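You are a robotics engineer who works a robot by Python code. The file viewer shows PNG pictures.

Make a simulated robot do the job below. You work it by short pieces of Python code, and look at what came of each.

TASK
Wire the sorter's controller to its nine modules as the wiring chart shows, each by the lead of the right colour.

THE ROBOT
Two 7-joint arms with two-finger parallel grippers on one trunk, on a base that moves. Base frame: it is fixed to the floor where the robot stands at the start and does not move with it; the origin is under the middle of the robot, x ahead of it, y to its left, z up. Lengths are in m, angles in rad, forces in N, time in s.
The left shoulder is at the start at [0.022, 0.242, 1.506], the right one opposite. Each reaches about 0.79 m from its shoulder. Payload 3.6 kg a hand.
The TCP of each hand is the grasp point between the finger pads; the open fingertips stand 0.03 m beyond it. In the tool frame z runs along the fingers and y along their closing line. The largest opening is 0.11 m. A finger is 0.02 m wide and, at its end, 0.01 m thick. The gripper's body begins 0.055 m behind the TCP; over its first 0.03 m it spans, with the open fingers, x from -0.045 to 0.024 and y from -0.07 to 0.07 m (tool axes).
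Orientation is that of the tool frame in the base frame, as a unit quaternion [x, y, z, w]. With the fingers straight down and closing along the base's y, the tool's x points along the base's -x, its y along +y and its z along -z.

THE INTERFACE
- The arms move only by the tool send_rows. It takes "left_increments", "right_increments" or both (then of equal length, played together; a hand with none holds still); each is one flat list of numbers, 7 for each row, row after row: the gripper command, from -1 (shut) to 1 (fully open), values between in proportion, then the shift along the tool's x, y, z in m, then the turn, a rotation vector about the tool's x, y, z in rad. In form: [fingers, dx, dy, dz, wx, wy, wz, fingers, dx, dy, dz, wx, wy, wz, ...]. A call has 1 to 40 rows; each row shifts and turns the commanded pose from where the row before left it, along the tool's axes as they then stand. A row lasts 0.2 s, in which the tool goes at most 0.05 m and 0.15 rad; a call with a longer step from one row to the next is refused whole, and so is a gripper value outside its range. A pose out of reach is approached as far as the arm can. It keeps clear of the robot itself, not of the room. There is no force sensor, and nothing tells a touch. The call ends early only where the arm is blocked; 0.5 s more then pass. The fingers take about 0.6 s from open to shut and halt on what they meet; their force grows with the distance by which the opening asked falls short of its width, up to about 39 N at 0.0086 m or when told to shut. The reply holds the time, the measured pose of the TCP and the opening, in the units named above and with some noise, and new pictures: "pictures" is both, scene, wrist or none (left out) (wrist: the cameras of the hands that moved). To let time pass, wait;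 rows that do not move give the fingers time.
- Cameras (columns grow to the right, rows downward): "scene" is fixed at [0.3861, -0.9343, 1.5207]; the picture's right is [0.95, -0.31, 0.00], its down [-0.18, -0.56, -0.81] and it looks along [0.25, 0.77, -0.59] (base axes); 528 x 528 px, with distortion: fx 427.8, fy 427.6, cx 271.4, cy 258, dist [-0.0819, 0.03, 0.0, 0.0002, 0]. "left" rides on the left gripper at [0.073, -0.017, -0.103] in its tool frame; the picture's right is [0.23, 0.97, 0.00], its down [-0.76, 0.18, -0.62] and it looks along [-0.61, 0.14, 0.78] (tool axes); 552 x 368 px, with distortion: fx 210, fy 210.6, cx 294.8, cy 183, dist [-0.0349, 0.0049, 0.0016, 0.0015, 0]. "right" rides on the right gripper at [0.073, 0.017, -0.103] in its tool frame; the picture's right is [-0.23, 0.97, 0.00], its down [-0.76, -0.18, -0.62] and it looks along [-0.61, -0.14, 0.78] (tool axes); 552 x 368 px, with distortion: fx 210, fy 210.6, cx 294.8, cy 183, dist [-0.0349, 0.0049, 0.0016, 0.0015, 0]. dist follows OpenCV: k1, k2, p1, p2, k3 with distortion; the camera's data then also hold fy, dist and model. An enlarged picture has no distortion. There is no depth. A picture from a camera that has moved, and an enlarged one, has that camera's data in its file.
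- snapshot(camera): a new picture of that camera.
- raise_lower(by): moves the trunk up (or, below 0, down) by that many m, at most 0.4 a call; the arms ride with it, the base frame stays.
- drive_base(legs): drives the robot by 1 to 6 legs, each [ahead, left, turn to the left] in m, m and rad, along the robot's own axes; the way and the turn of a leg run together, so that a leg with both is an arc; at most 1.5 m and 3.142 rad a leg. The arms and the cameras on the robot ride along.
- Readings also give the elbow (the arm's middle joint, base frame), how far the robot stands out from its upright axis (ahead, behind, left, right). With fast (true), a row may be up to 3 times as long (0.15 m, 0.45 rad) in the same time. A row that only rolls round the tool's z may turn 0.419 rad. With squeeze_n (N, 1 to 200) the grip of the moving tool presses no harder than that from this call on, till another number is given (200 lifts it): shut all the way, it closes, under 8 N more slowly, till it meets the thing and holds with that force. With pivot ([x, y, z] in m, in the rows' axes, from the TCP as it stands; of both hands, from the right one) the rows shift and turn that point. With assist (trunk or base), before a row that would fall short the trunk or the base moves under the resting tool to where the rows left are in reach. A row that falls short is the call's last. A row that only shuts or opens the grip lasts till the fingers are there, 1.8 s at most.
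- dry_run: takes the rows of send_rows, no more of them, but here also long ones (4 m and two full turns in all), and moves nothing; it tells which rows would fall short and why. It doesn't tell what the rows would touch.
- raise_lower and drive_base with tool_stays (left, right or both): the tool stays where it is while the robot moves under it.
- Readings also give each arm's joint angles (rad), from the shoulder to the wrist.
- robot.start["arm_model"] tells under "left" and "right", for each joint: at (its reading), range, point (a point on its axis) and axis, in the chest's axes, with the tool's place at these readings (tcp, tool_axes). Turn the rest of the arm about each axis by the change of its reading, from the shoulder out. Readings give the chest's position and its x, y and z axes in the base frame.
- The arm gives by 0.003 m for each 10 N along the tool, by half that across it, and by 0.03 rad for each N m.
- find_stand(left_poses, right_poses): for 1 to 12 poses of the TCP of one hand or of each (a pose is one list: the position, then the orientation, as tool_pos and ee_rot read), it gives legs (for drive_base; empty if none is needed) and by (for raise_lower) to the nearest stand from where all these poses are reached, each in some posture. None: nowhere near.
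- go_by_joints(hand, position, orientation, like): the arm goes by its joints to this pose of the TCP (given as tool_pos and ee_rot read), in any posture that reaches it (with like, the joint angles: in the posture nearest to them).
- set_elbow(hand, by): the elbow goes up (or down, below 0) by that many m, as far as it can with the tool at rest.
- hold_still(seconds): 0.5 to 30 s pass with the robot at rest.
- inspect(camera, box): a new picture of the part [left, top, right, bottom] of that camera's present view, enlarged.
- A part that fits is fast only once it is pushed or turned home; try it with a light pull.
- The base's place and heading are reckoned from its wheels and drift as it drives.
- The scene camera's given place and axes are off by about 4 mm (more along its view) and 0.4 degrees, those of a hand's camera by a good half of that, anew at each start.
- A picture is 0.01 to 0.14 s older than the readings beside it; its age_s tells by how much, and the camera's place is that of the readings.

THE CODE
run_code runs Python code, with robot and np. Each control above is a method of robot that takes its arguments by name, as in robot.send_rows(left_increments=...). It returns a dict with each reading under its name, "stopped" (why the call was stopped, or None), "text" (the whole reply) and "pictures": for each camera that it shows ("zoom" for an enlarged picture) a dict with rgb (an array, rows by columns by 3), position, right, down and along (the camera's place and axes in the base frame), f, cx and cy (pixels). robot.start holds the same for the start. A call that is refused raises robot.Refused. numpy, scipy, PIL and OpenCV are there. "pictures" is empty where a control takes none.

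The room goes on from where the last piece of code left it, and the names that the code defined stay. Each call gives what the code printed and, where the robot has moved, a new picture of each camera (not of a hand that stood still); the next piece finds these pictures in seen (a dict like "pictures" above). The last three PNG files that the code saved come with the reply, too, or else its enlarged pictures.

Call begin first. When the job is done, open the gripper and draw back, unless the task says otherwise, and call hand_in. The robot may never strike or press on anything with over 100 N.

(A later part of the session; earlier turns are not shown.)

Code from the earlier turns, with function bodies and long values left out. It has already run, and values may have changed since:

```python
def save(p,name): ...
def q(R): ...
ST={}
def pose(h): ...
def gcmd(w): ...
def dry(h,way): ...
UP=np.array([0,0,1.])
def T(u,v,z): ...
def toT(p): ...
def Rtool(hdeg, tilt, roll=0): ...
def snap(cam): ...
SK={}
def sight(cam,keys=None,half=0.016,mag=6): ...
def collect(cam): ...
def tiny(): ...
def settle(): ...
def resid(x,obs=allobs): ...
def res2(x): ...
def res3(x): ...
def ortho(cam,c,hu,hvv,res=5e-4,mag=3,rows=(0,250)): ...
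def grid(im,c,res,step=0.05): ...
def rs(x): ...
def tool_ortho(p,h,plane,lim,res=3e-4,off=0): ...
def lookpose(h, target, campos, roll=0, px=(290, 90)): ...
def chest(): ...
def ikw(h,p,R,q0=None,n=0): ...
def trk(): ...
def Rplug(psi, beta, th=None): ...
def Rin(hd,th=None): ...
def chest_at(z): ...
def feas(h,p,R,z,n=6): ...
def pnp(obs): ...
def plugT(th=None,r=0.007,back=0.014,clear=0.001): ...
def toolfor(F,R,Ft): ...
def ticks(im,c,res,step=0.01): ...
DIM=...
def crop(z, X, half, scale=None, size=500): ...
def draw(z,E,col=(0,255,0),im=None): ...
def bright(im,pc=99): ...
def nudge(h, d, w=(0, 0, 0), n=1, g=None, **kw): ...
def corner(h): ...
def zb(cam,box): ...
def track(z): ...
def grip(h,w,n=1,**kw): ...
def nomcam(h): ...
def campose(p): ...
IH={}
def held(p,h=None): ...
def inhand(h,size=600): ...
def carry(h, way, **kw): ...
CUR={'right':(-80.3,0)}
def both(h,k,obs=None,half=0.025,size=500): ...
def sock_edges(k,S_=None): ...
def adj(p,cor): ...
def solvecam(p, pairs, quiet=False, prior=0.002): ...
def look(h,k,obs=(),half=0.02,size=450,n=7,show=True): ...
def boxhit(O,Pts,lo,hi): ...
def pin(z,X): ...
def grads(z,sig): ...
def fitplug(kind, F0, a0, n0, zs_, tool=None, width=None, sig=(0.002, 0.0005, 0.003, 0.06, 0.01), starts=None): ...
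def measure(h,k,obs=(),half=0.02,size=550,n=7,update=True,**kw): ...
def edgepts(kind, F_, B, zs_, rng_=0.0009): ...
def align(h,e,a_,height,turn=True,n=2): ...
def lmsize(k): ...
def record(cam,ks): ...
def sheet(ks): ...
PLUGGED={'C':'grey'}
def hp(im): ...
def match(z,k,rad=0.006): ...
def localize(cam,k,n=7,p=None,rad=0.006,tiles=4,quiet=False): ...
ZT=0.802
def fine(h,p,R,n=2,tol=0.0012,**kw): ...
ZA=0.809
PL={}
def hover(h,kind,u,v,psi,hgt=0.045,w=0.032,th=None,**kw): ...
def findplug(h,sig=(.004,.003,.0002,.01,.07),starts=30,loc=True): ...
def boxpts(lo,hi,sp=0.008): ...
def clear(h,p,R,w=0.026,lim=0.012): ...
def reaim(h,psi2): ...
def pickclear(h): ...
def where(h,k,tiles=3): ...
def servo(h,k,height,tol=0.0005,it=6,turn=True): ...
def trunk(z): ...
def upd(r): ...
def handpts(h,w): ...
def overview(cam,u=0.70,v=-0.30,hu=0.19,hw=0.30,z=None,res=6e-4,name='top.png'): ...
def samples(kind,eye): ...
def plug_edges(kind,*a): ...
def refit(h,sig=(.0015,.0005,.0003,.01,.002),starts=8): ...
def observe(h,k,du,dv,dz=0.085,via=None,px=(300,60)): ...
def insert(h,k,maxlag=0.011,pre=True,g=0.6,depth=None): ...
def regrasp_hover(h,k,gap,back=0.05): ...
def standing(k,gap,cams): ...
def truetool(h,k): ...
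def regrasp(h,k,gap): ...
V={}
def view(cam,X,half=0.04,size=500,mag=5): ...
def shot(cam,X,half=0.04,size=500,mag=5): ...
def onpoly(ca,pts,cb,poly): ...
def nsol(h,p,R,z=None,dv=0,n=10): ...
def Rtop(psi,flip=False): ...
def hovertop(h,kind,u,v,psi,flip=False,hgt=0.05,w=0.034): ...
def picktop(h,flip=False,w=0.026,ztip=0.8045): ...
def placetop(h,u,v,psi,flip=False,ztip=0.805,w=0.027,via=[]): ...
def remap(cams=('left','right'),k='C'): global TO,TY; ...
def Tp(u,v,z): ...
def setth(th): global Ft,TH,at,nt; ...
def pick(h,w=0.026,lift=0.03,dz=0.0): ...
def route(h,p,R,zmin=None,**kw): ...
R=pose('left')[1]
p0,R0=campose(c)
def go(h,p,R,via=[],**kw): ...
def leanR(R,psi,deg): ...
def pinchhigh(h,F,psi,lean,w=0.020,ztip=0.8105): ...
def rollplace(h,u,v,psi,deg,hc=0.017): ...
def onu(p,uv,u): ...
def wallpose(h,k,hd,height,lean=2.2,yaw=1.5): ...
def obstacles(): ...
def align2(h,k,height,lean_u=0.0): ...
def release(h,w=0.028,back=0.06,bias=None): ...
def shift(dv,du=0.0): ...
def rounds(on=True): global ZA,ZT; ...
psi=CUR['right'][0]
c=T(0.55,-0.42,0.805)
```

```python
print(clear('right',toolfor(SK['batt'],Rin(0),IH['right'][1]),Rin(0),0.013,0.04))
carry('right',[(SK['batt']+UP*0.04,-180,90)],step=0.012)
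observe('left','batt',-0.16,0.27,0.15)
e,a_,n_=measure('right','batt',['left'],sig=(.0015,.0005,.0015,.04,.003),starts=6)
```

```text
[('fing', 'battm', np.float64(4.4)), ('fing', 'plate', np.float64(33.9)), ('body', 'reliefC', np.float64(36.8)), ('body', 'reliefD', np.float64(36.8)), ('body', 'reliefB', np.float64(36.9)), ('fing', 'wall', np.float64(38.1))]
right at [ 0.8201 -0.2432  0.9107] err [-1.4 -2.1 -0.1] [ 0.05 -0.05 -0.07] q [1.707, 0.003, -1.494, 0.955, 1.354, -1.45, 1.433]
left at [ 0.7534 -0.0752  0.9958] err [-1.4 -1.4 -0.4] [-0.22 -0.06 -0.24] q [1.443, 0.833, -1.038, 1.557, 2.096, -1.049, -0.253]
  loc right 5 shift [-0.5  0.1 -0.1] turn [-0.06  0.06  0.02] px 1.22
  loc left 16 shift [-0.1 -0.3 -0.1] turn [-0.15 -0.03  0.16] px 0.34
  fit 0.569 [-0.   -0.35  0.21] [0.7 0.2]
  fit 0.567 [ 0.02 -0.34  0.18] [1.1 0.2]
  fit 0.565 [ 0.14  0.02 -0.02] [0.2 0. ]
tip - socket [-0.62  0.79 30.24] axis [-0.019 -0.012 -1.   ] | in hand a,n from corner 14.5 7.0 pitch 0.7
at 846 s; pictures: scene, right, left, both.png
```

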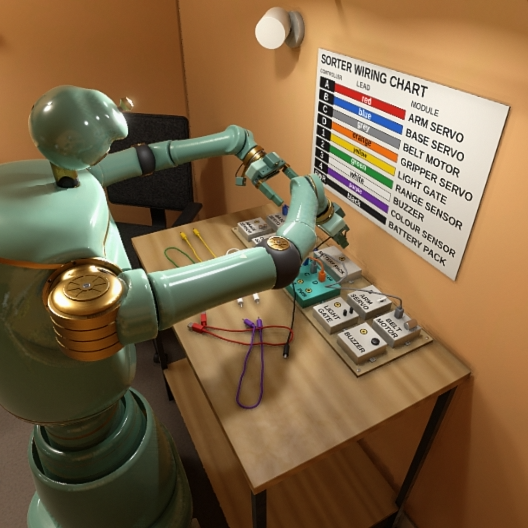

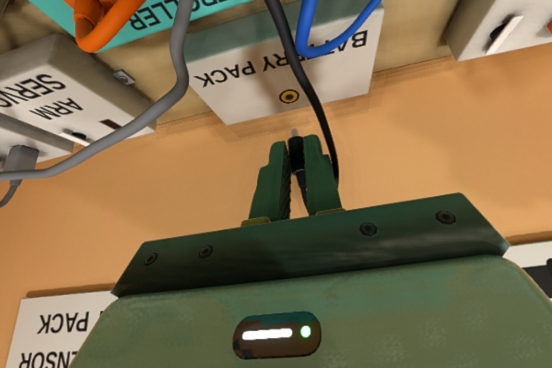

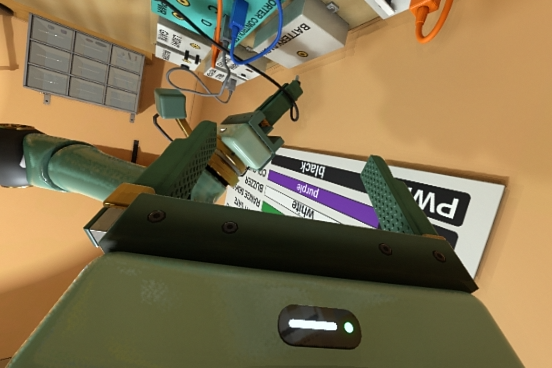

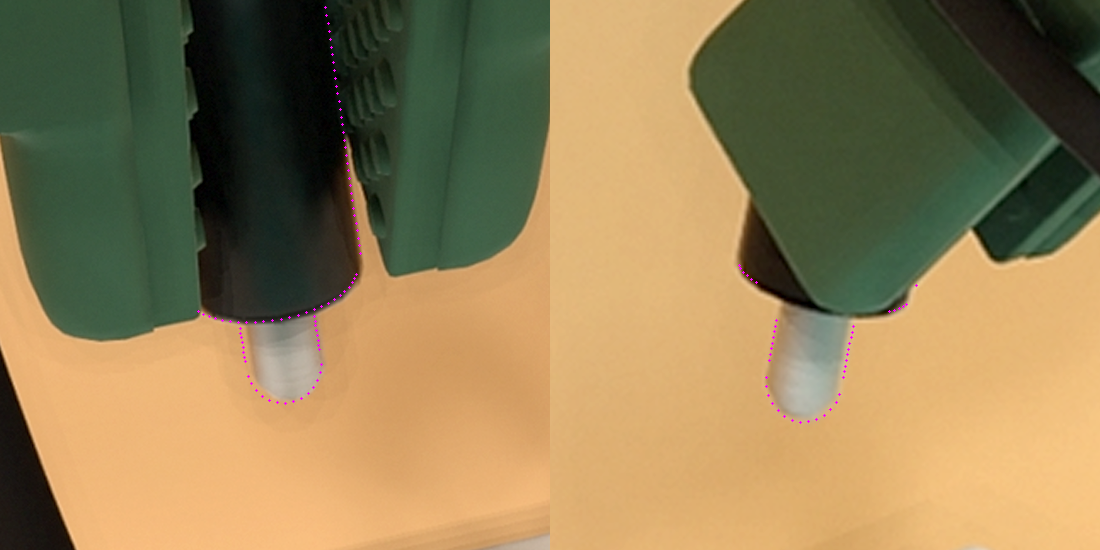

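```python
DIM['bar']['d']=.0051
_solve=solvecam
def solvecam(p,pairs,quiet=False,prior=0.002):
    Rc=np.stack([p['right'],p['down'],p['along']],1)
    for it in range(4):
        dt,W=_solve(p,pairs,True,prior)
        Y=(np.array([a for a,b in pairs])-p['position']-dt)@(W@Rc);r=np.linalg.norm(Y[:,:2]/Y[:,2:]-np.array([b for a,b in pairs]),axis=1)*p['f']*6
        if r.max()<2.5 or len(pairs)<4: break
        pairs=[x for x,e in zip(pairs,r) if e<r.max()]
    return _solve(p,pairs,quiet,prior)
k_,Ft_,at_,nt_=IH['right'];IH['right']=(k_,Ft_*[1,0,1]+[0,0.0003,0],at_*[1,0,1],nt_)
ok=insert('right','batt');print(ok)
e,a_,n_=look('right','batt',['left'])
```

```text
[('pre', [0.1, 1.1, 7.3], [-0.002, 0.001]), (0.0, [-0.0, 0.2, 4.1]), (0.0, [0.3, 0.8, 1.3]), (0.0, [-0.0, 0.1, -0.2]), (0.8, [-0.1, 0.1, -2.4]), (3.5, [-0.1, 0.1, -3.8]), (5.6, [-0.2, 0.2, -5.6]), (5.7, [-0.2, 0.2, -9.5]), (7.6, [-0.1, 0.2, -9.6])]
lag 7.6 deepest -9.61 under a light pull [-0.28  0.21 -9.5 ]
True
  loc right 3 shift [ 1.1 -0.4 -0.5] turn [-0.02 -0.    0.12] px 0.18
tip - socket [-0.07  0.14 -9.69] axis [ 0.004  0.007 -1.   ] n [-1.    -0.003 -0.004]
  loc left 10 shift [-0.1 -0.3 -0. ] turn [-0.14 -0.01  0.17] px 0.32
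at 860 s; pictures: scene, right, both.png
```

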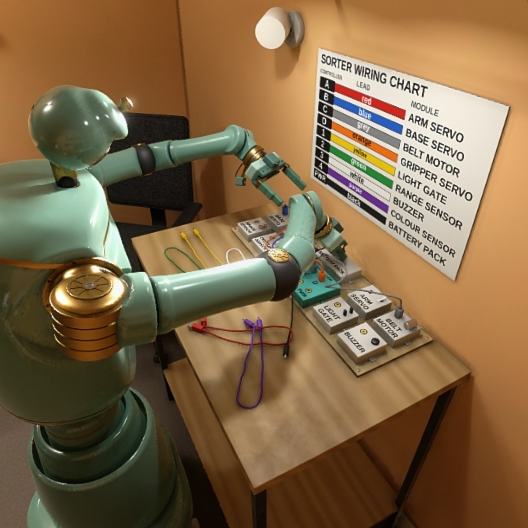

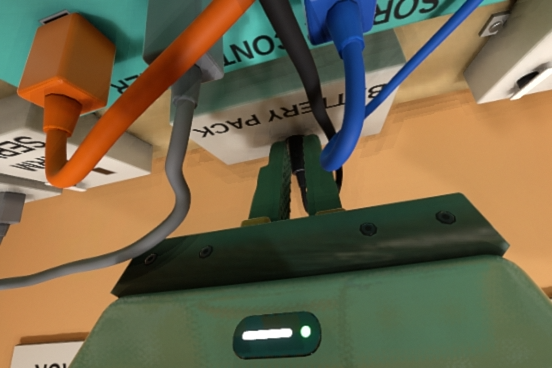

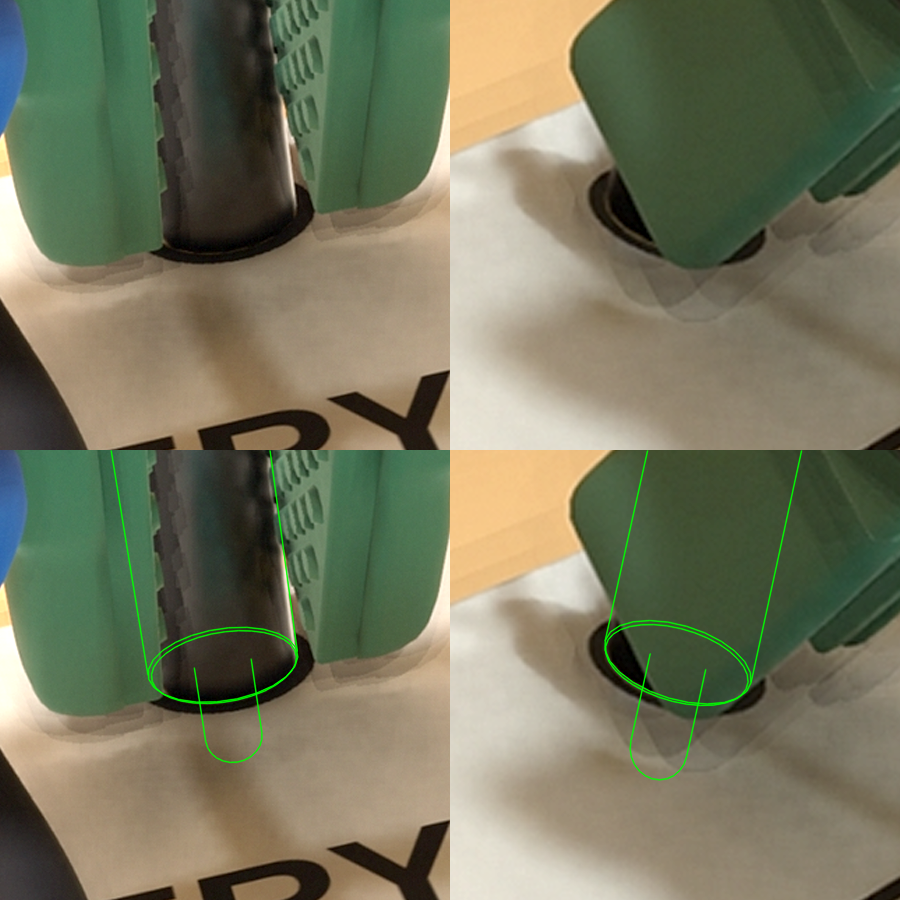

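```python
release('right',0.026,0.06);PLUGGED['batt']='black'
nudge('right',T(-0.02,0,0.06),n=4);settle()
A=shot('left',SK['batt']+UP*.02+T(-.04,0,0),0.09,550,mag=2.5)
route('left',T(0.52,-0.16,1.03),Rtool(-90,30),g=1)
trunk(1.17)
route('right',T(0.58,-0.44,0.98),Rtool(60,5),g=1)
Xc=T(0.575,-0.41,0.815)
save(np.hstack([A,shot('right',Xc,0.06,550,mag=3),shot('left',Xc,0.06,550,mag=5)]),'l1.png')
overview('right',u=0.52,v=-0.39,hu=0.16,hw=0.18,z=0.806,res=5e-4)
```

```text
left at [ 0.5203 -0.1612  1.0291] err [ 0.5 -1.1 -0.9] [0.05 0.04 0.32] q [1.878, 0.796, -1.293, 2.18, 2.32, -1.538, 0.323]
chest [ 0.1653 -0.2314  1.172 ]
right at [ 0.5794 -0.4413  0.9819] err [-0.4 -1.4  1.9] [0.39 0.23 0.21] q [1.674, 0.843, -1.478, 1.922, 2.145, -1.864, 0.597]
at 876 s; pictures: scene, right, left, l1.png, top.png
```

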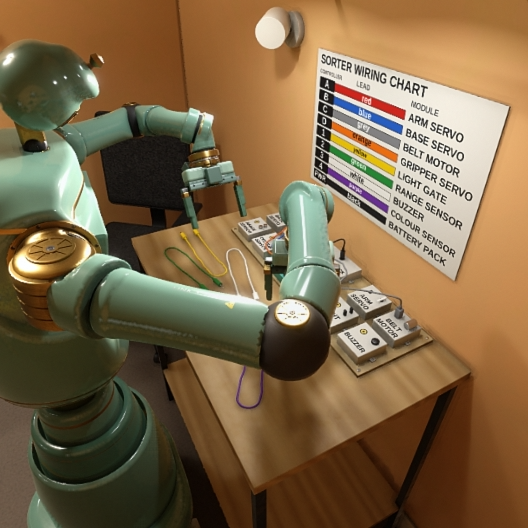

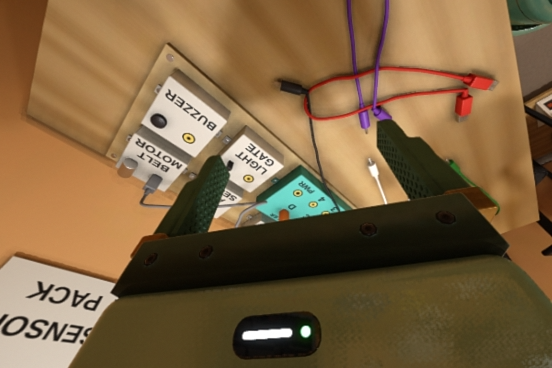

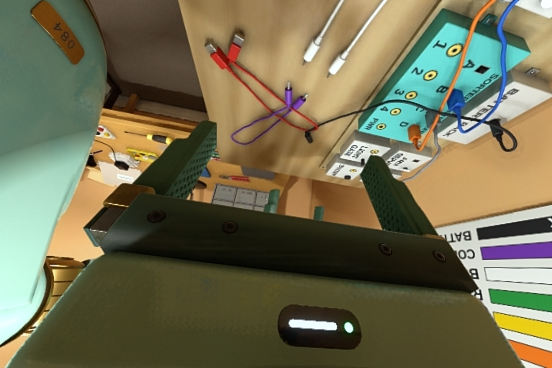

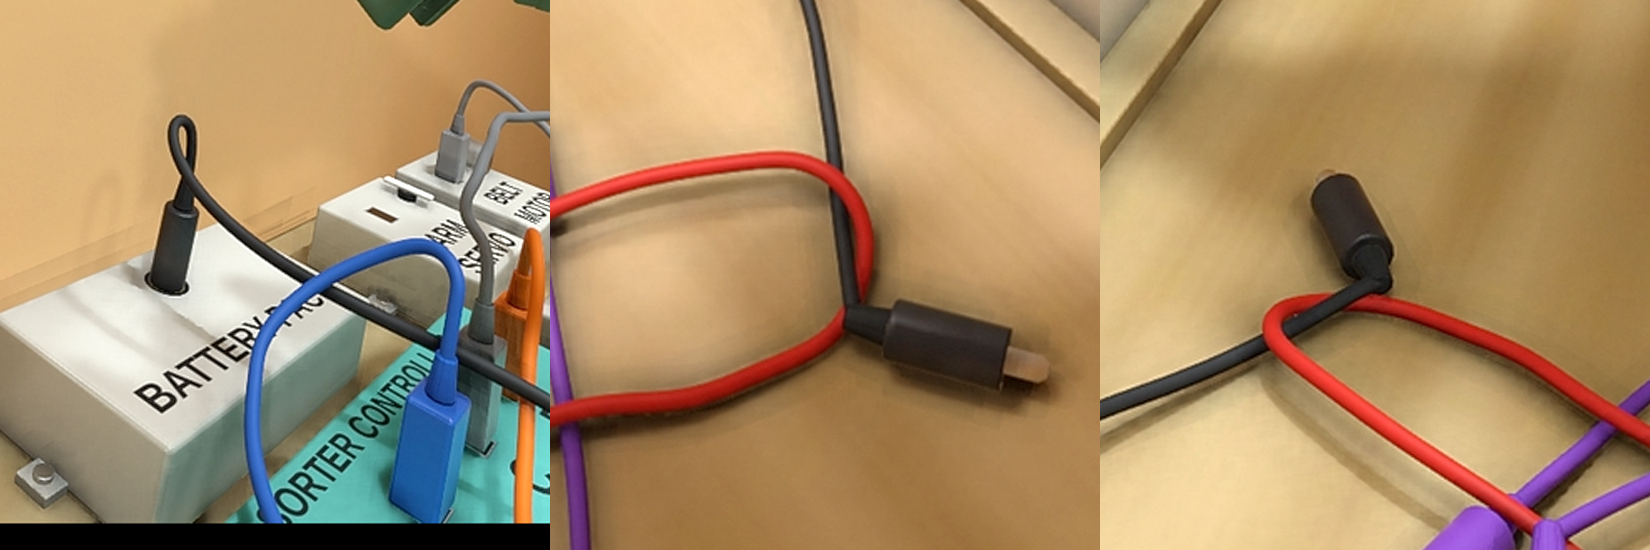

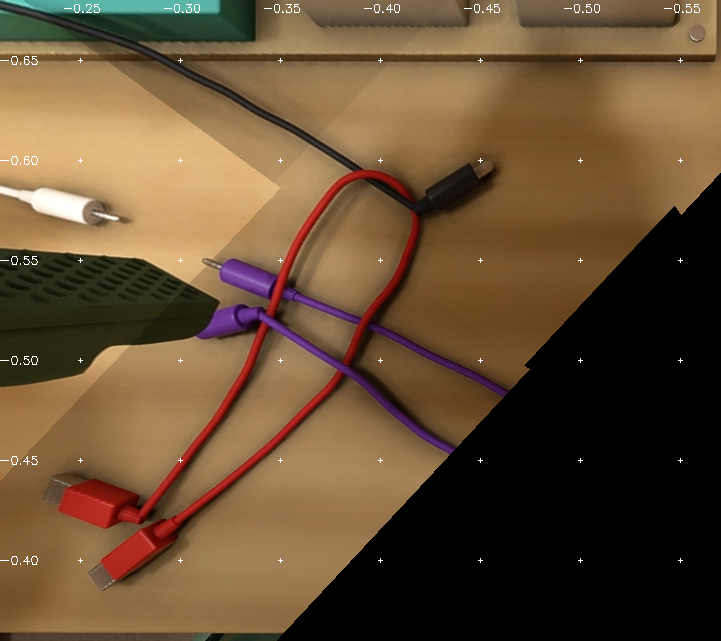

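```python
import inspect as _insp
names=['go','route','nudge','fine','settle','grip','gcmd','trunk','shift','pose','Rtool','Rtop','leanR','Rplug','Rin','clear','pickclear','snap','zoomat','localize','truetool','overview','shot','save','tiny','standing','hover','reaim','pick','carry','observe','measure','insert','look','release','hovertop','picktop','placetop','pinchhigh','wallpose','align2','setth','rounds','onpoly','V']
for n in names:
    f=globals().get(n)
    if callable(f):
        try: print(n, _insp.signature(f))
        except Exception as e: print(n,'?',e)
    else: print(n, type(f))
print(PLUGGED)
print(pose('left'),pose('right'))
```

```text
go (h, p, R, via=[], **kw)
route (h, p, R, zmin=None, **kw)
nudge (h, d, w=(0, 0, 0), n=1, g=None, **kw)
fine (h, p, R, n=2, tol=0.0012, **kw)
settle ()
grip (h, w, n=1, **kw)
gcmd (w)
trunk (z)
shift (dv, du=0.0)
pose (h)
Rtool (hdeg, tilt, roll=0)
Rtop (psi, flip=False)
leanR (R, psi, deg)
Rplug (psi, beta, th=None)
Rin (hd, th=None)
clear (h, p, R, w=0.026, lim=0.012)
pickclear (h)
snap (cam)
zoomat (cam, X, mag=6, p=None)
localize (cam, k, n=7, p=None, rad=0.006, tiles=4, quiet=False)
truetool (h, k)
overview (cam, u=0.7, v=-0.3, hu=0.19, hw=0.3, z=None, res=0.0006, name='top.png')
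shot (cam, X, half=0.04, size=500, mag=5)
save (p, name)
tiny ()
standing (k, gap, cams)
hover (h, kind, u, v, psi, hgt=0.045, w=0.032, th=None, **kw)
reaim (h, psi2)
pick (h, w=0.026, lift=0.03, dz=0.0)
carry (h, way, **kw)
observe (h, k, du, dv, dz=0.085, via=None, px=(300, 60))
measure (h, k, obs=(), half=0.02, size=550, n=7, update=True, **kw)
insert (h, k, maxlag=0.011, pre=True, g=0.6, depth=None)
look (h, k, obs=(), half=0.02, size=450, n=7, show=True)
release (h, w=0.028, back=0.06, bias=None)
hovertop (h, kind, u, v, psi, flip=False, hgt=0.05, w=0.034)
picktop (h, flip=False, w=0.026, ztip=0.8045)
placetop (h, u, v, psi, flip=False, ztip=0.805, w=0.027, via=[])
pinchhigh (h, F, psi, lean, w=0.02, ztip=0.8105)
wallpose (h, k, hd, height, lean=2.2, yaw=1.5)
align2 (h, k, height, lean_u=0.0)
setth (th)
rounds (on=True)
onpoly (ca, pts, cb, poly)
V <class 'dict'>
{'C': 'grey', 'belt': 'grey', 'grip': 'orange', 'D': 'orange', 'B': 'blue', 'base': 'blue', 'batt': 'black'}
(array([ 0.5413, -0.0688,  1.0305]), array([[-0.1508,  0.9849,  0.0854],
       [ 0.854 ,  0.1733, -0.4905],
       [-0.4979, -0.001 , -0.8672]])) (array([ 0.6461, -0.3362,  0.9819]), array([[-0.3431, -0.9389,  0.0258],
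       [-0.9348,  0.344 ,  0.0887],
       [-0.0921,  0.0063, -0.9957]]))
at 876 s; pictures: none, as the robot has not moved
```

```python
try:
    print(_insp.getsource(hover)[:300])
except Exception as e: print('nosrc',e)
overview('right',u=0.58,v=-0.40,hu=0.16,hw=0.16,z=0.805,res=0.0004,name='top.png')
p=snap('scene'); save(p,'scene.png')
p=snap('right'); save(p,'r.png')
```

```text
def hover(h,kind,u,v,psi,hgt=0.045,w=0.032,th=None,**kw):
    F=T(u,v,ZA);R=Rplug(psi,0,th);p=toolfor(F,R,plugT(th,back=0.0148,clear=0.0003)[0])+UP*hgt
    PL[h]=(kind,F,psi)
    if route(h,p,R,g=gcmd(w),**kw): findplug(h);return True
at 876 s; pictures: top.png, scene.png, r.png
```

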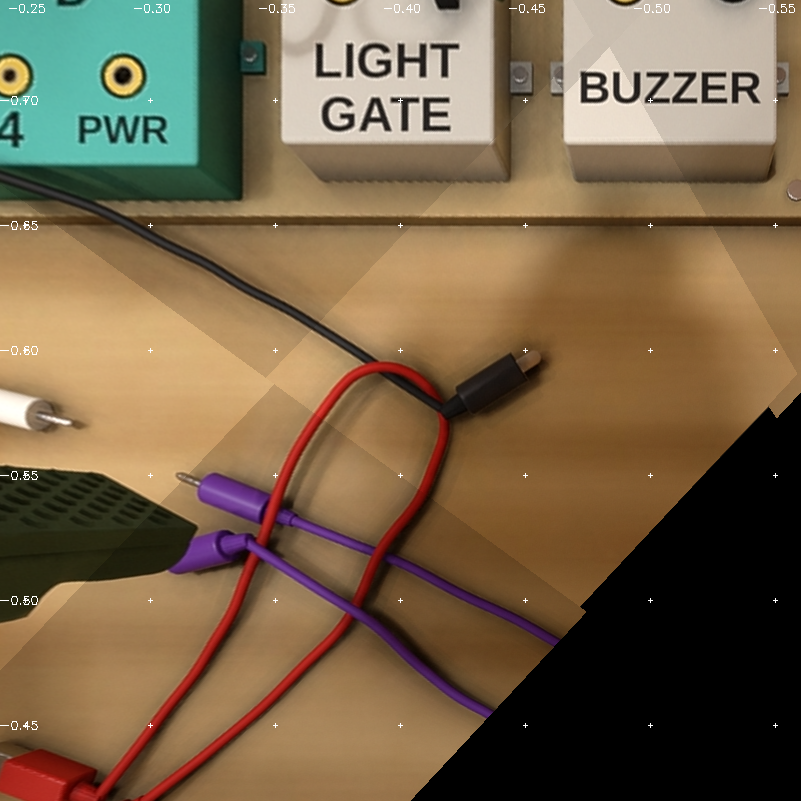

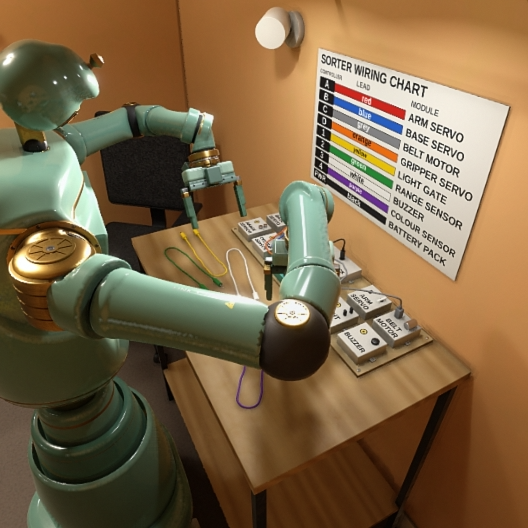

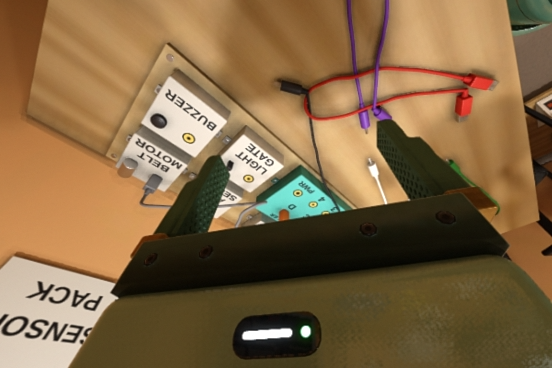

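```python
X=T(0.61,-0.37,0.81)
p_,R_=lookpose('left',X,X+T(-0.17,0.17,0.13),roll=180,px=(300,60))
print(toT(p_),clear('left',p_,R_,0.11,0.03))
r=route('left',p_,R_,zmin=1.0,g=1)
a=shot('right',X,0.085,600,2.5);b=shot('left',X,0.085,600,2.5)
save(np.hstack([a,b]),'both.png')
```

```text
[ 0.538  -0.2814  0.9374] []
left at [ 0.5385 -0.2812  0.9359] err [ 0.5  0.3 -1.5] [ 0.07 -0.41 -0.1 ] q [1.215, 0.483, -1.499, 2.197, 0.7, -1.283, 1.382]
at 880 s; pictures: scene, left, both.png
```

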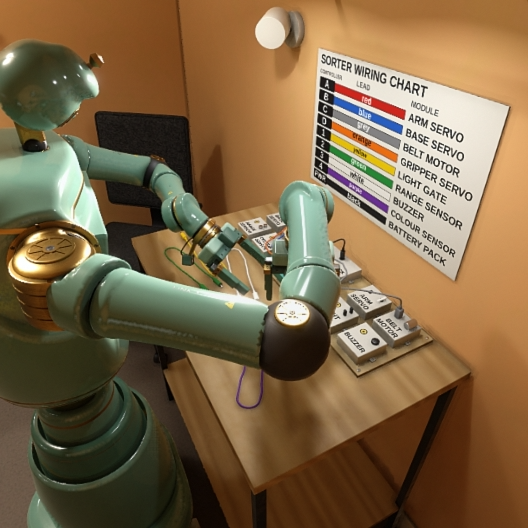

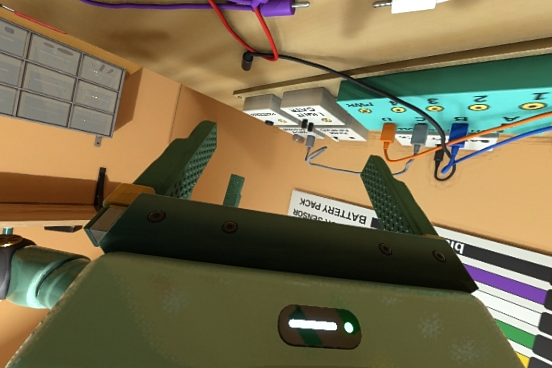

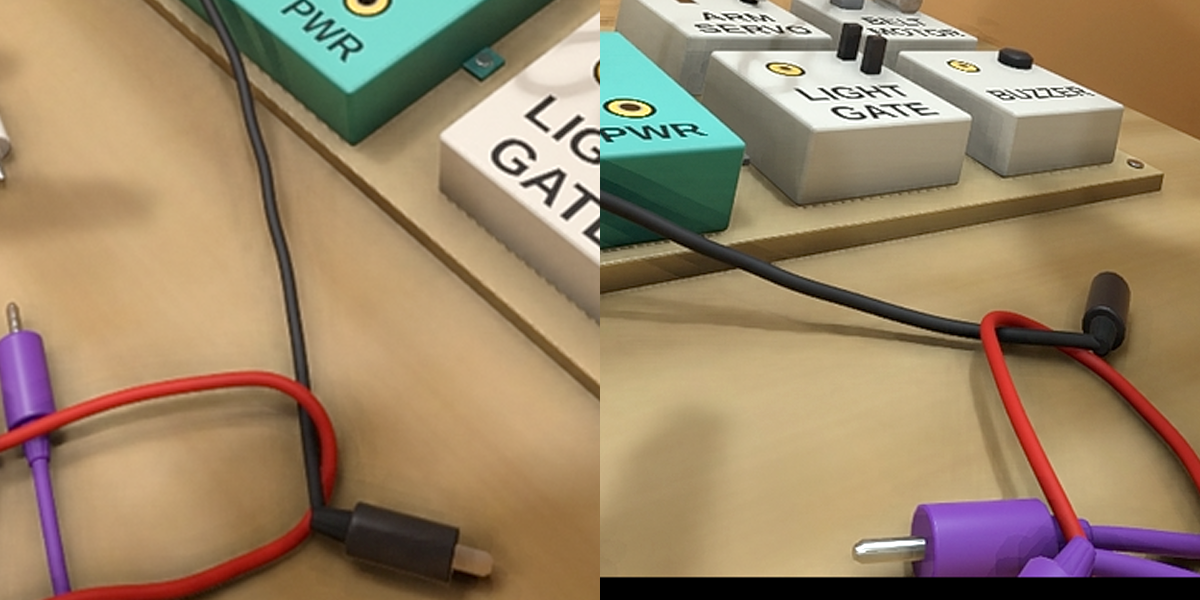

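```python
P=onpoly(V['right'],[(240,70),(262,170),(282,260),(295,340),(305,400),(317,505)],V['left'],[(0,205),(80,238),(170,272),(260,303),(340,325),(420,337),(495,342)])
Q=onpoly(V['right'],[(100,412),(200,382),(280,382),(328,440),(325,510),(250,565)],V['left'],[(478,535),(430,440),(395,360),(388,325),(400,315),(440,325),(490,360),(550,410),(600,470)])
```

```text
(240, 70) [ 0.645 -0.301  0.826] 0.0001
(262, 170) [ 0.629 -0.331  0.816] 0.0002
(282, 260) [ 0.615 -0.356  0.81 ] 0.0001
(295, 340) [ 0.602 -0.377  0.806] 0.0002
(305, 400) [ 0.593 -0.392  0.805] 0.0
(317, 505) [ 0.577 -0.416  0.807] 0.0
(100, 412) [ 0.55  -0.361  0.812] 0.0001
(200, 382) [ 0.572 -0.378  0.824] 0.0
(280, 382) [ 0.59  -0.386  0.811] 0.0
(328, 440) [ 0.59  -0.406  0.807] 0.0
(325, 510) [ 0.584 -0.408  0.775] 0.0001
(250, 565) [ 0.556 -0.414  0.803] 0.0001
at 880 s; pictures: none, as the robot has not moved
```

```python
X=T(0.60,-0.385,0.83)
p_,R_=lookpose('left',X,X+T(-0.24,0.22,0.13),roll=180,px=(300,60))
print(toT(p_),clear('left',p_,R_,0.11,0.03))
go('left',p_,R_);settle()
R=Rtool(60,0);C0=T(0.612,-0.361,0.8035);p=C0+UP*0.03
print(clear('right',p,R,0.022,0.015))
go('right',p+UP*0.06,R,g=gcmd(0.022));settle()
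go('right',p+UP*0.018,R,step=0.012);settle()
p0,R0=truetool('right',C0);print((toT(p0-p)*1000).round(1))
a=shot('right',C0+UP*0.01,0.05,600,2.5);b=shot('left',C0+UP*0.01,0.06,600,5)
save(np.hstack([a,b]),'both.png')
```

```text
[ 0.461  -0.2417  0.9721] []
NOT MOVED left hand would fall short: row 1 (row 1: joint 4 at its end (1 is at the shoulder); short by 0.016 m and 0.017 rad; the last pose is in reach with the trunk moved by 0.05 m; with assist the robot looks for a place from which the rows are in reach)
Traceback (most recent call last):
  File "code120", line 4, in <module>
    go('left',p_,R_);settle()
    ~~^^^^^^^^^^^^^^
  File "code94", line 5, in go
    if r is None or r['stopped']: raise RuntimeError('move not completed')
                                  ^^^^^^^^^^^^^^^^^^^^^^^^^^^^^^^^^^^^^^^^
RuntimeError: move not completed
at 880 s; pictures: scene
```

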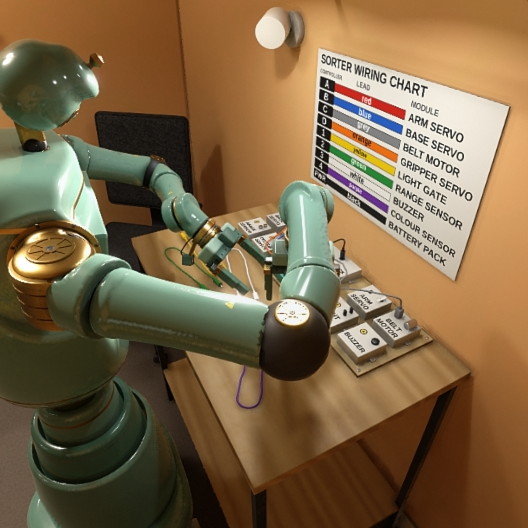

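```python
X=T(0.60,-0.385,0.83)
p_,R_=lookpose('left',X,X+T(-0.15,0.28,0.10),roll=180,px=(300,60))
print(toT(p_),clear('left',p_,R_,0.11,0.03))
go('left',p_,R_);settle()
R=Rtool(60,0);C0=T(0.612,-0.361,0.8035);p=C0+UP*0.03
print(clear('right',p,R,0.022,0.015))
go('right',p+UP*0.06,R,g=gcmd(0.022));settle()
go('right',p+UP*0.018,R,step=0.012);settle()
p0,R0=truetool('right',C0);print((toT(p0-p)*1000).round(1))
a=shot('right',C0+UP*0.01,0.05,600,2.5);b=shot('left',C0+UP*0.01,0.06,600,5)
save(np.hstack([a,b]),'both.png')
```

```text
[ 0.5194 -0.2097  0.9515] []
left at [ 0.5181 -0.2124  0.9529] err [-0.8 -2.9  1.4] [ 0.03  0.1  -0.05] q [1.244, 0.881, -1.559, 2.313, 0.583, -0.579, 0.916]
[('fing', 'table', np.float64(3.4))]
right at [ 0.6138 -0.3588  0.8971] err [1.4 2.5 3.6] [-0.54 -0.23 -0.19] q [1.55, 0.49, -1.571, 1.62, 1.965, -1.812, 0.641]
right at [ 0.6109 -0.3618  0.8489] err [-0.9 -1.  -2.6] [-0.09 -0.07 -0.19] q [1.447, 0.485, -1.576, 1.581, 1.84, -1.726, 0.578]
[-1.1  1.4 16.7]
at 885 s; pictures: scene, right, left, both.png
```

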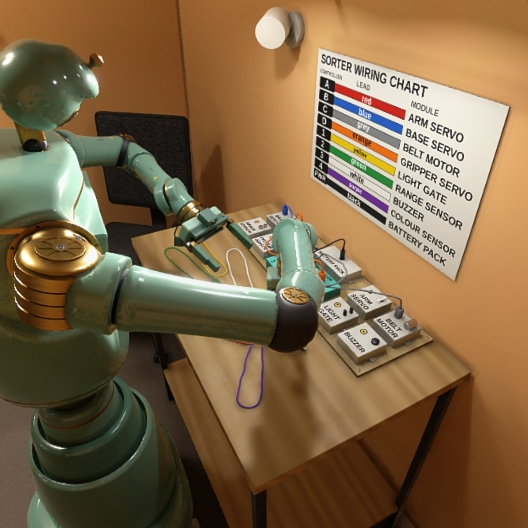

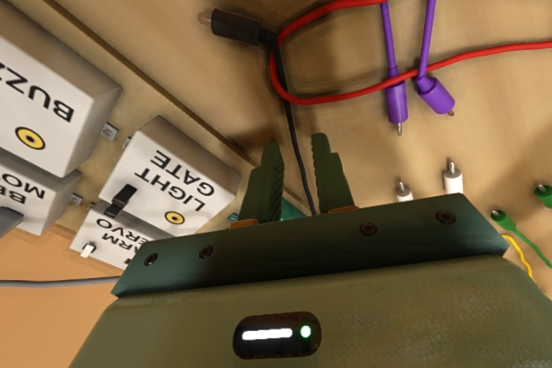

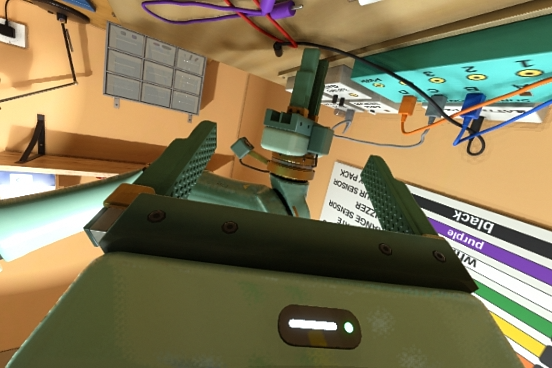

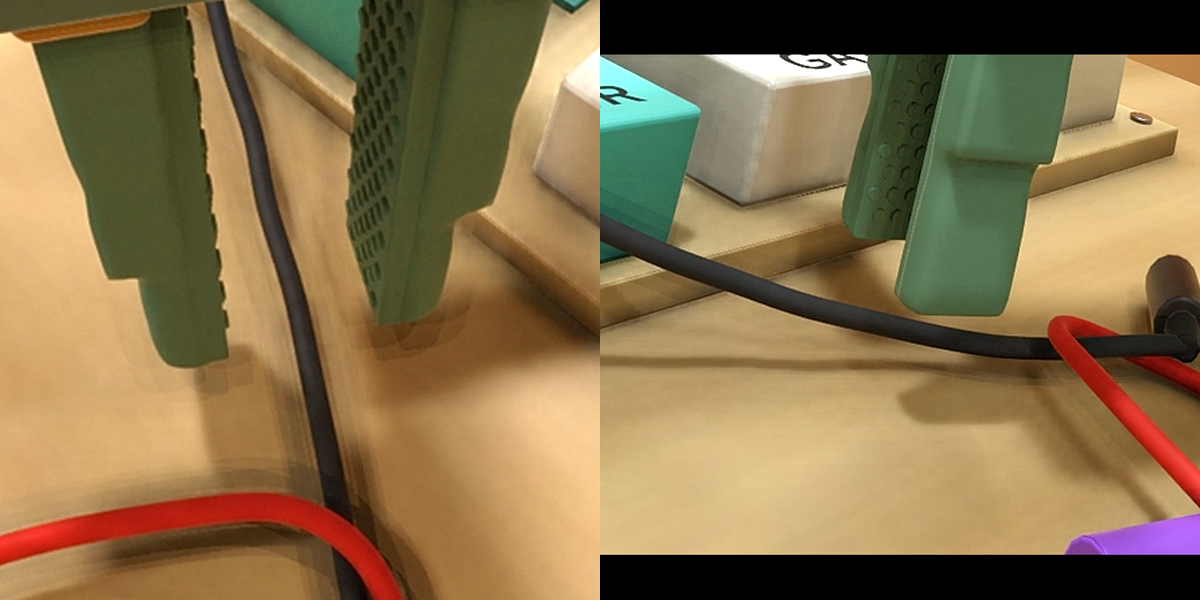

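```python
nudge('right',-UP*0.0165,n=4);settle()
print(grip('right',0.001,3))
nudge('right',T(0.0,0.015,0.04),n=6);settle()
def two(X,ha=0.07,hb=0.07,ma=2,mb=4):
    a=shot('right',X,ha,600,ma);b=shot('left',X,hb,600,mb);save(np.hstack([a,b]),'both.png')
two(T(0.59,-0.39,0.825))
print(toT(pose('right')[0]),ST['right_width'])
```

```text
0.003
[ 0.6112 -0.3464  0.8727] 0.003
at 890 s; pictures: scene, right, both.png
```

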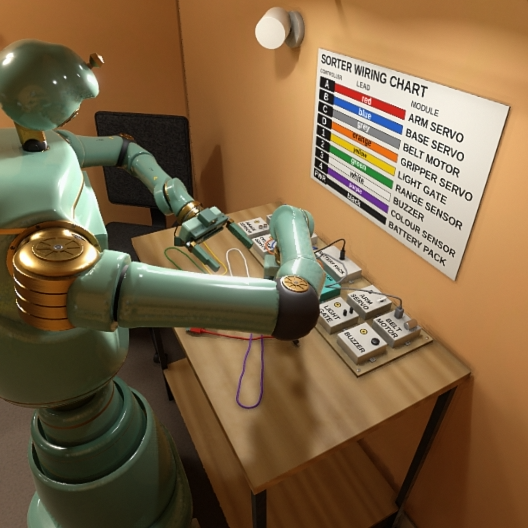

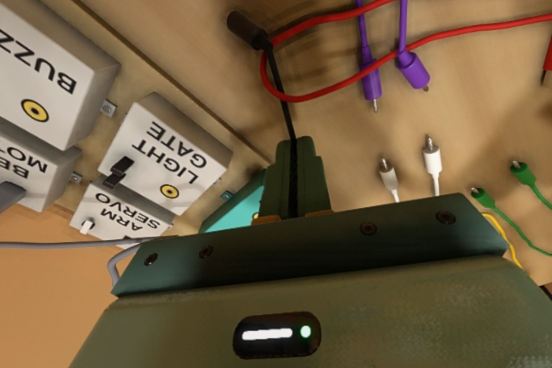

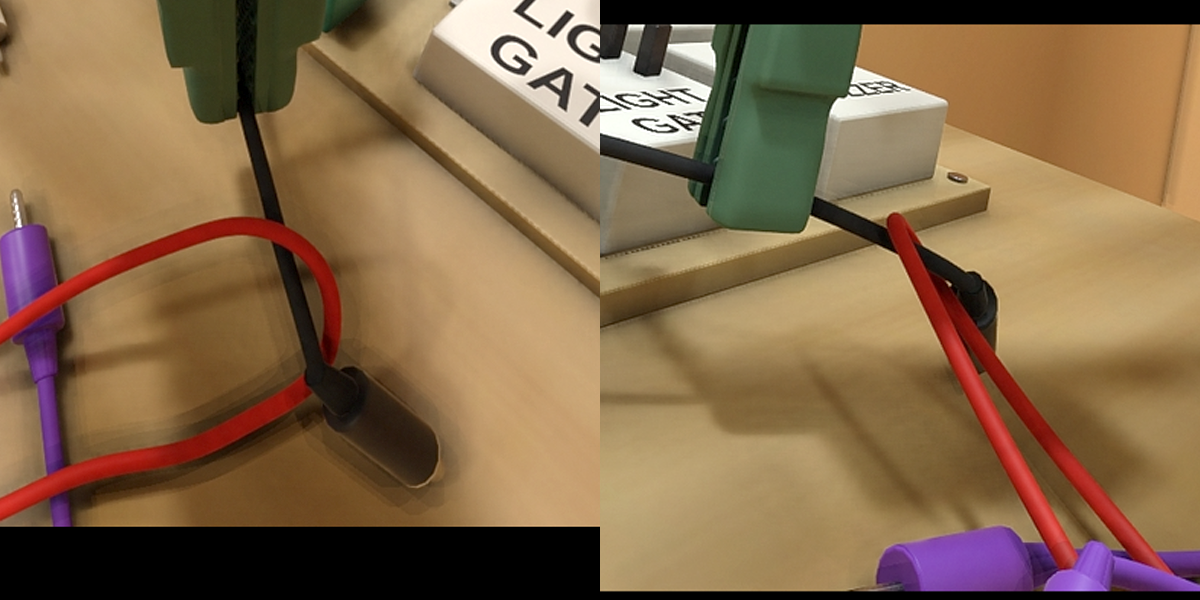

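```python
p0,R0=pose('right');tip0=p0+R0[:,2]*0.026
W=[]
for t in (0.33,0.66,1):
    R=Rtool(60,42*t);tp=tip0+T(0.0,0.008,0.045)*t;W.append((tp-R[:,2]*0.026,R))
print(dry('right',W)[:200]);print(clear('right',*W[-1],0.004,0.02))
go('right',*W[-1],via=W[:-1],step=0.01,ang=0.06);settle()
two(T(0.60,-0.36,0.85))
```

```text
every row is in reach
[]
right at [ 0.6004 -0.3548  0.9107] err [-1.7 -1.6 -0.3] [ 0.32 -0.26  0.02] q [1.15, 0.867, -1.236, 1.99, 1.471, -1.011, 0.243]
at 894 s; pictures: scene, right, both.png
```

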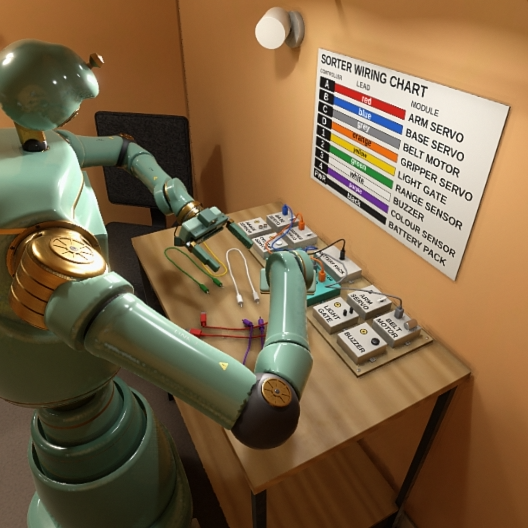

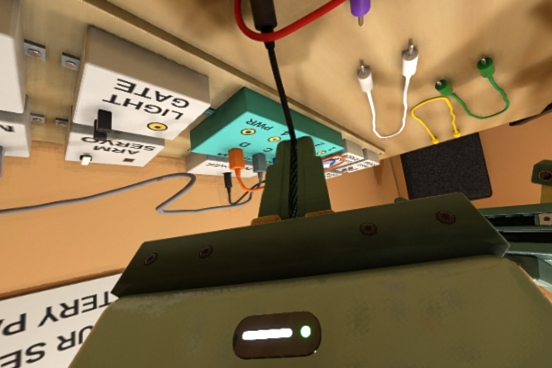

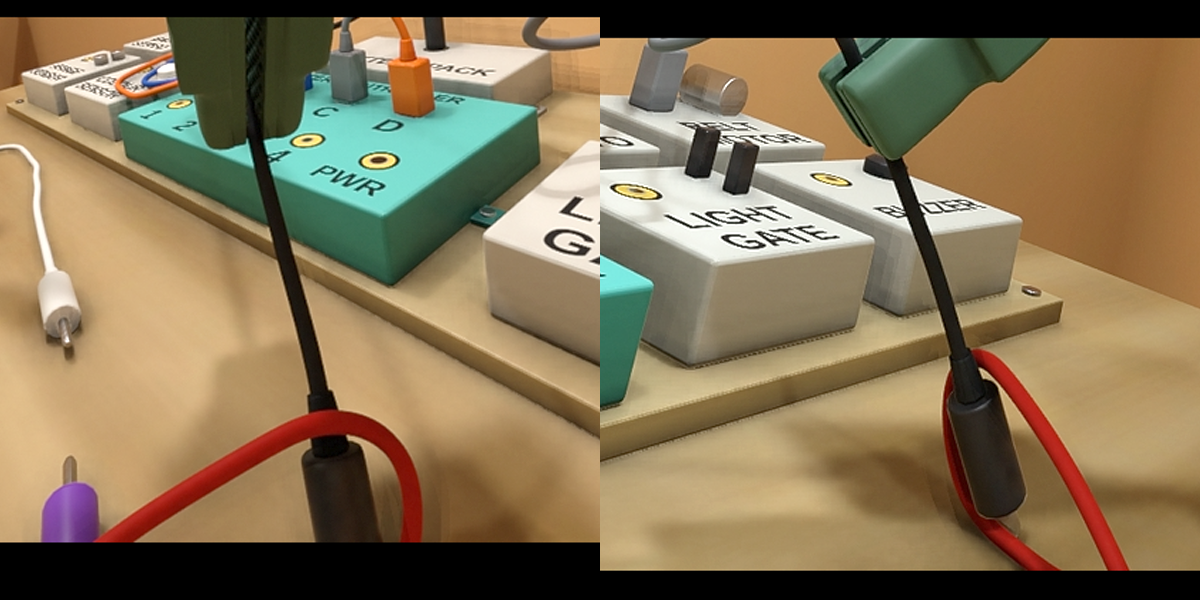

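```python
nudge('right',T(0.012,0.024,0.03),n=6);settle()
two(T(0.60,-0.355,0.845),ha=0.06)
print(toT(pose('right')[0]))
```

```text
[ 0.6133 -0.3286  0.9403]
at 897 s; pictures: scene, right, both.png
```

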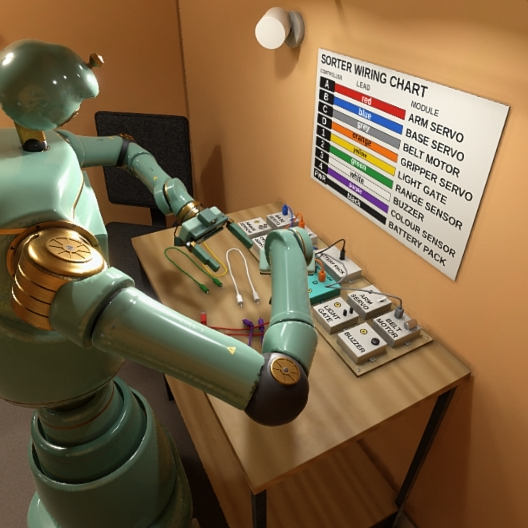

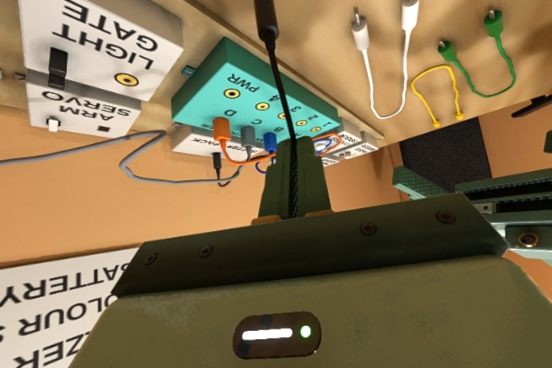

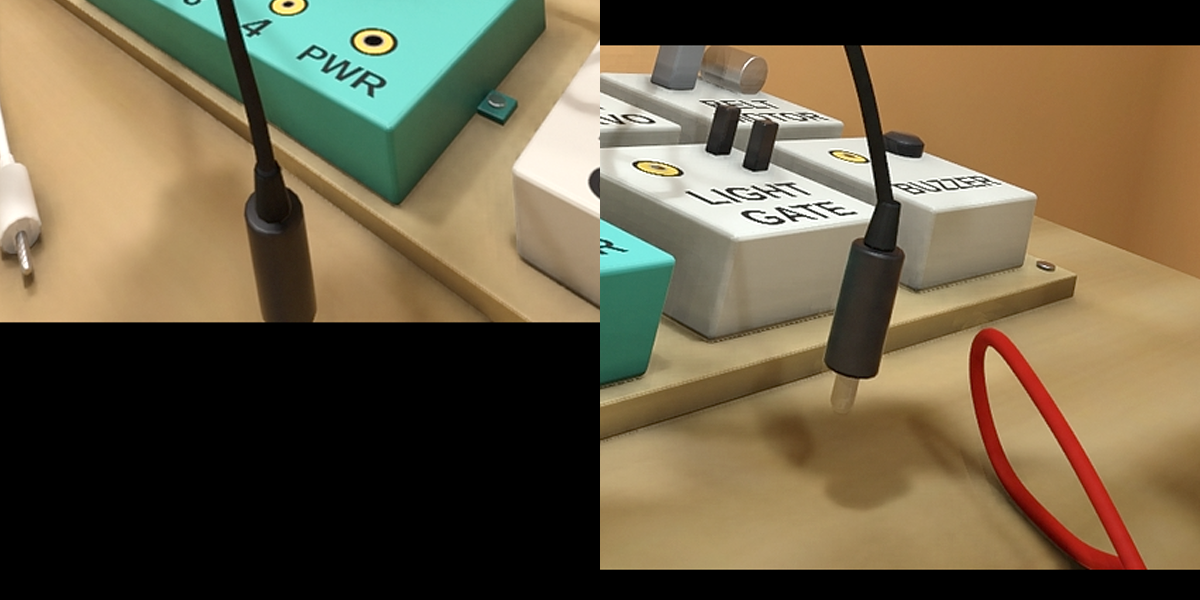

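```python
a=shot('left',T(0.72,-0.26,0.88),0.14,700,1.5);b=shot('scene',T(0.72,-0.26,0.88),0.16,700,3)
save(np.hstack([a,b]),'both.png');save(snap('left'),'l.png')
```

```text
at 897 s; pictures: both.png, l.png
```

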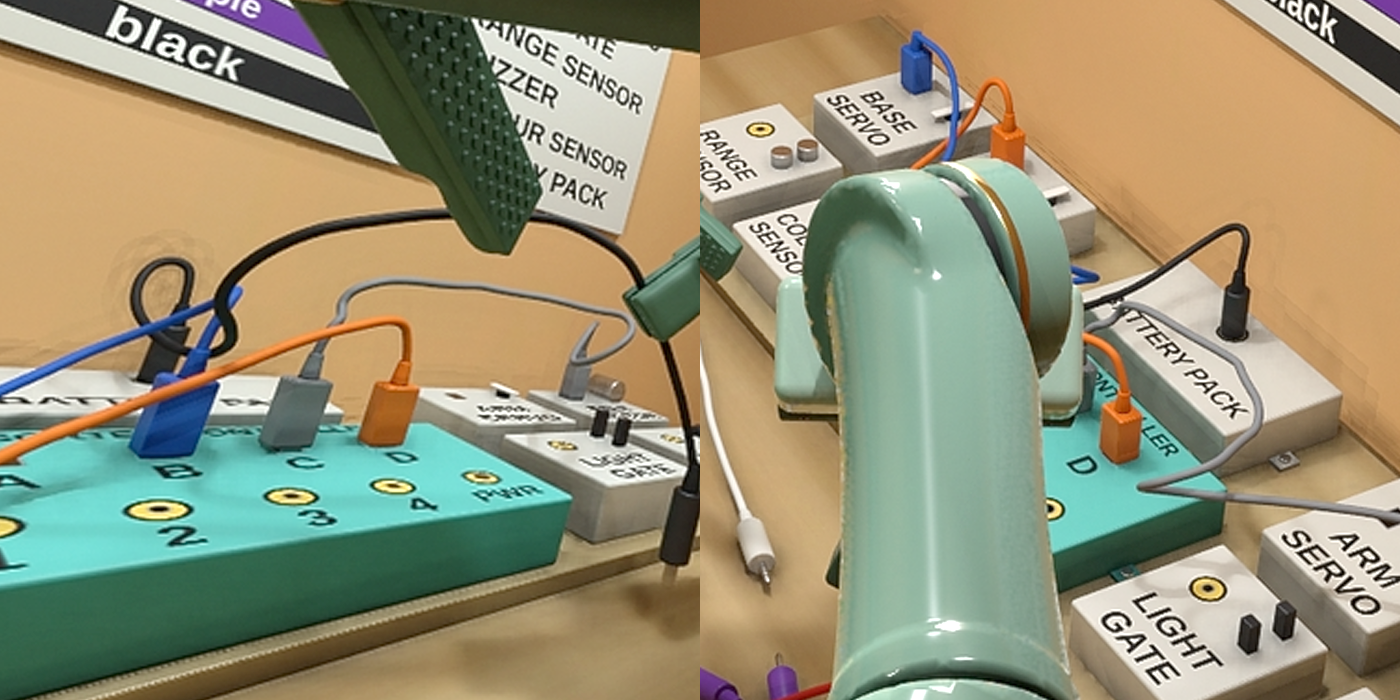

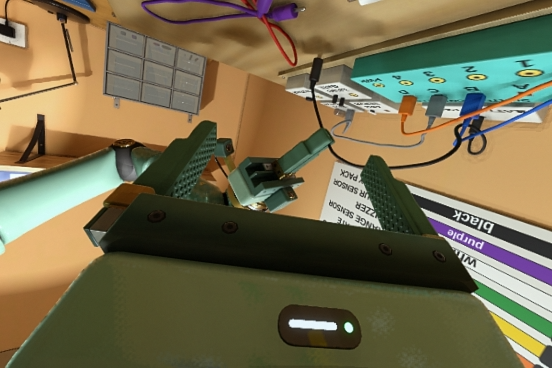

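```python
def tipway(lst): return [(T(*tp)-R[:,2]*0.026,R) for tp,R in lst]
p0,R0=pose('right');print(toT(p0+R0[:,2]*0.026))
W=tipway([((0.637,-0.33,0.93),Rtool(65,42)),((0.632,-0.43,0.93),Rtool(75,42)),((0.612,-0.445,0.915),Rtool(80,42))])
print(dry('right',W)[:200]);print([clear('right',*w,0.004,0.02) for w in W])
go('right',*W[-1],via=W[:-1],step=0.012,ang=0.06);settle();settle()
a=shot('left',T(0.60,-0.44,0.85),0.09,600,3.5);b=shot('left',T(0.72,-0.26,0.88),0.12,600,1.5);save(np.hstack([a,b]),'both.png')
```

```text
[ 0.622  -0.3135  0.9211]
every row is in reach
[[], [], []]
right at [ 0.6073 -0.4638  0.9367] err [-1.3 -1.9  2.4] [ 0.13 -0.12  0.04] q [1.152, 1.031, -1.086, 1.742, 2.206, -1.288, -0.562]
at 901 s; pictures: scene, right, both.png
```

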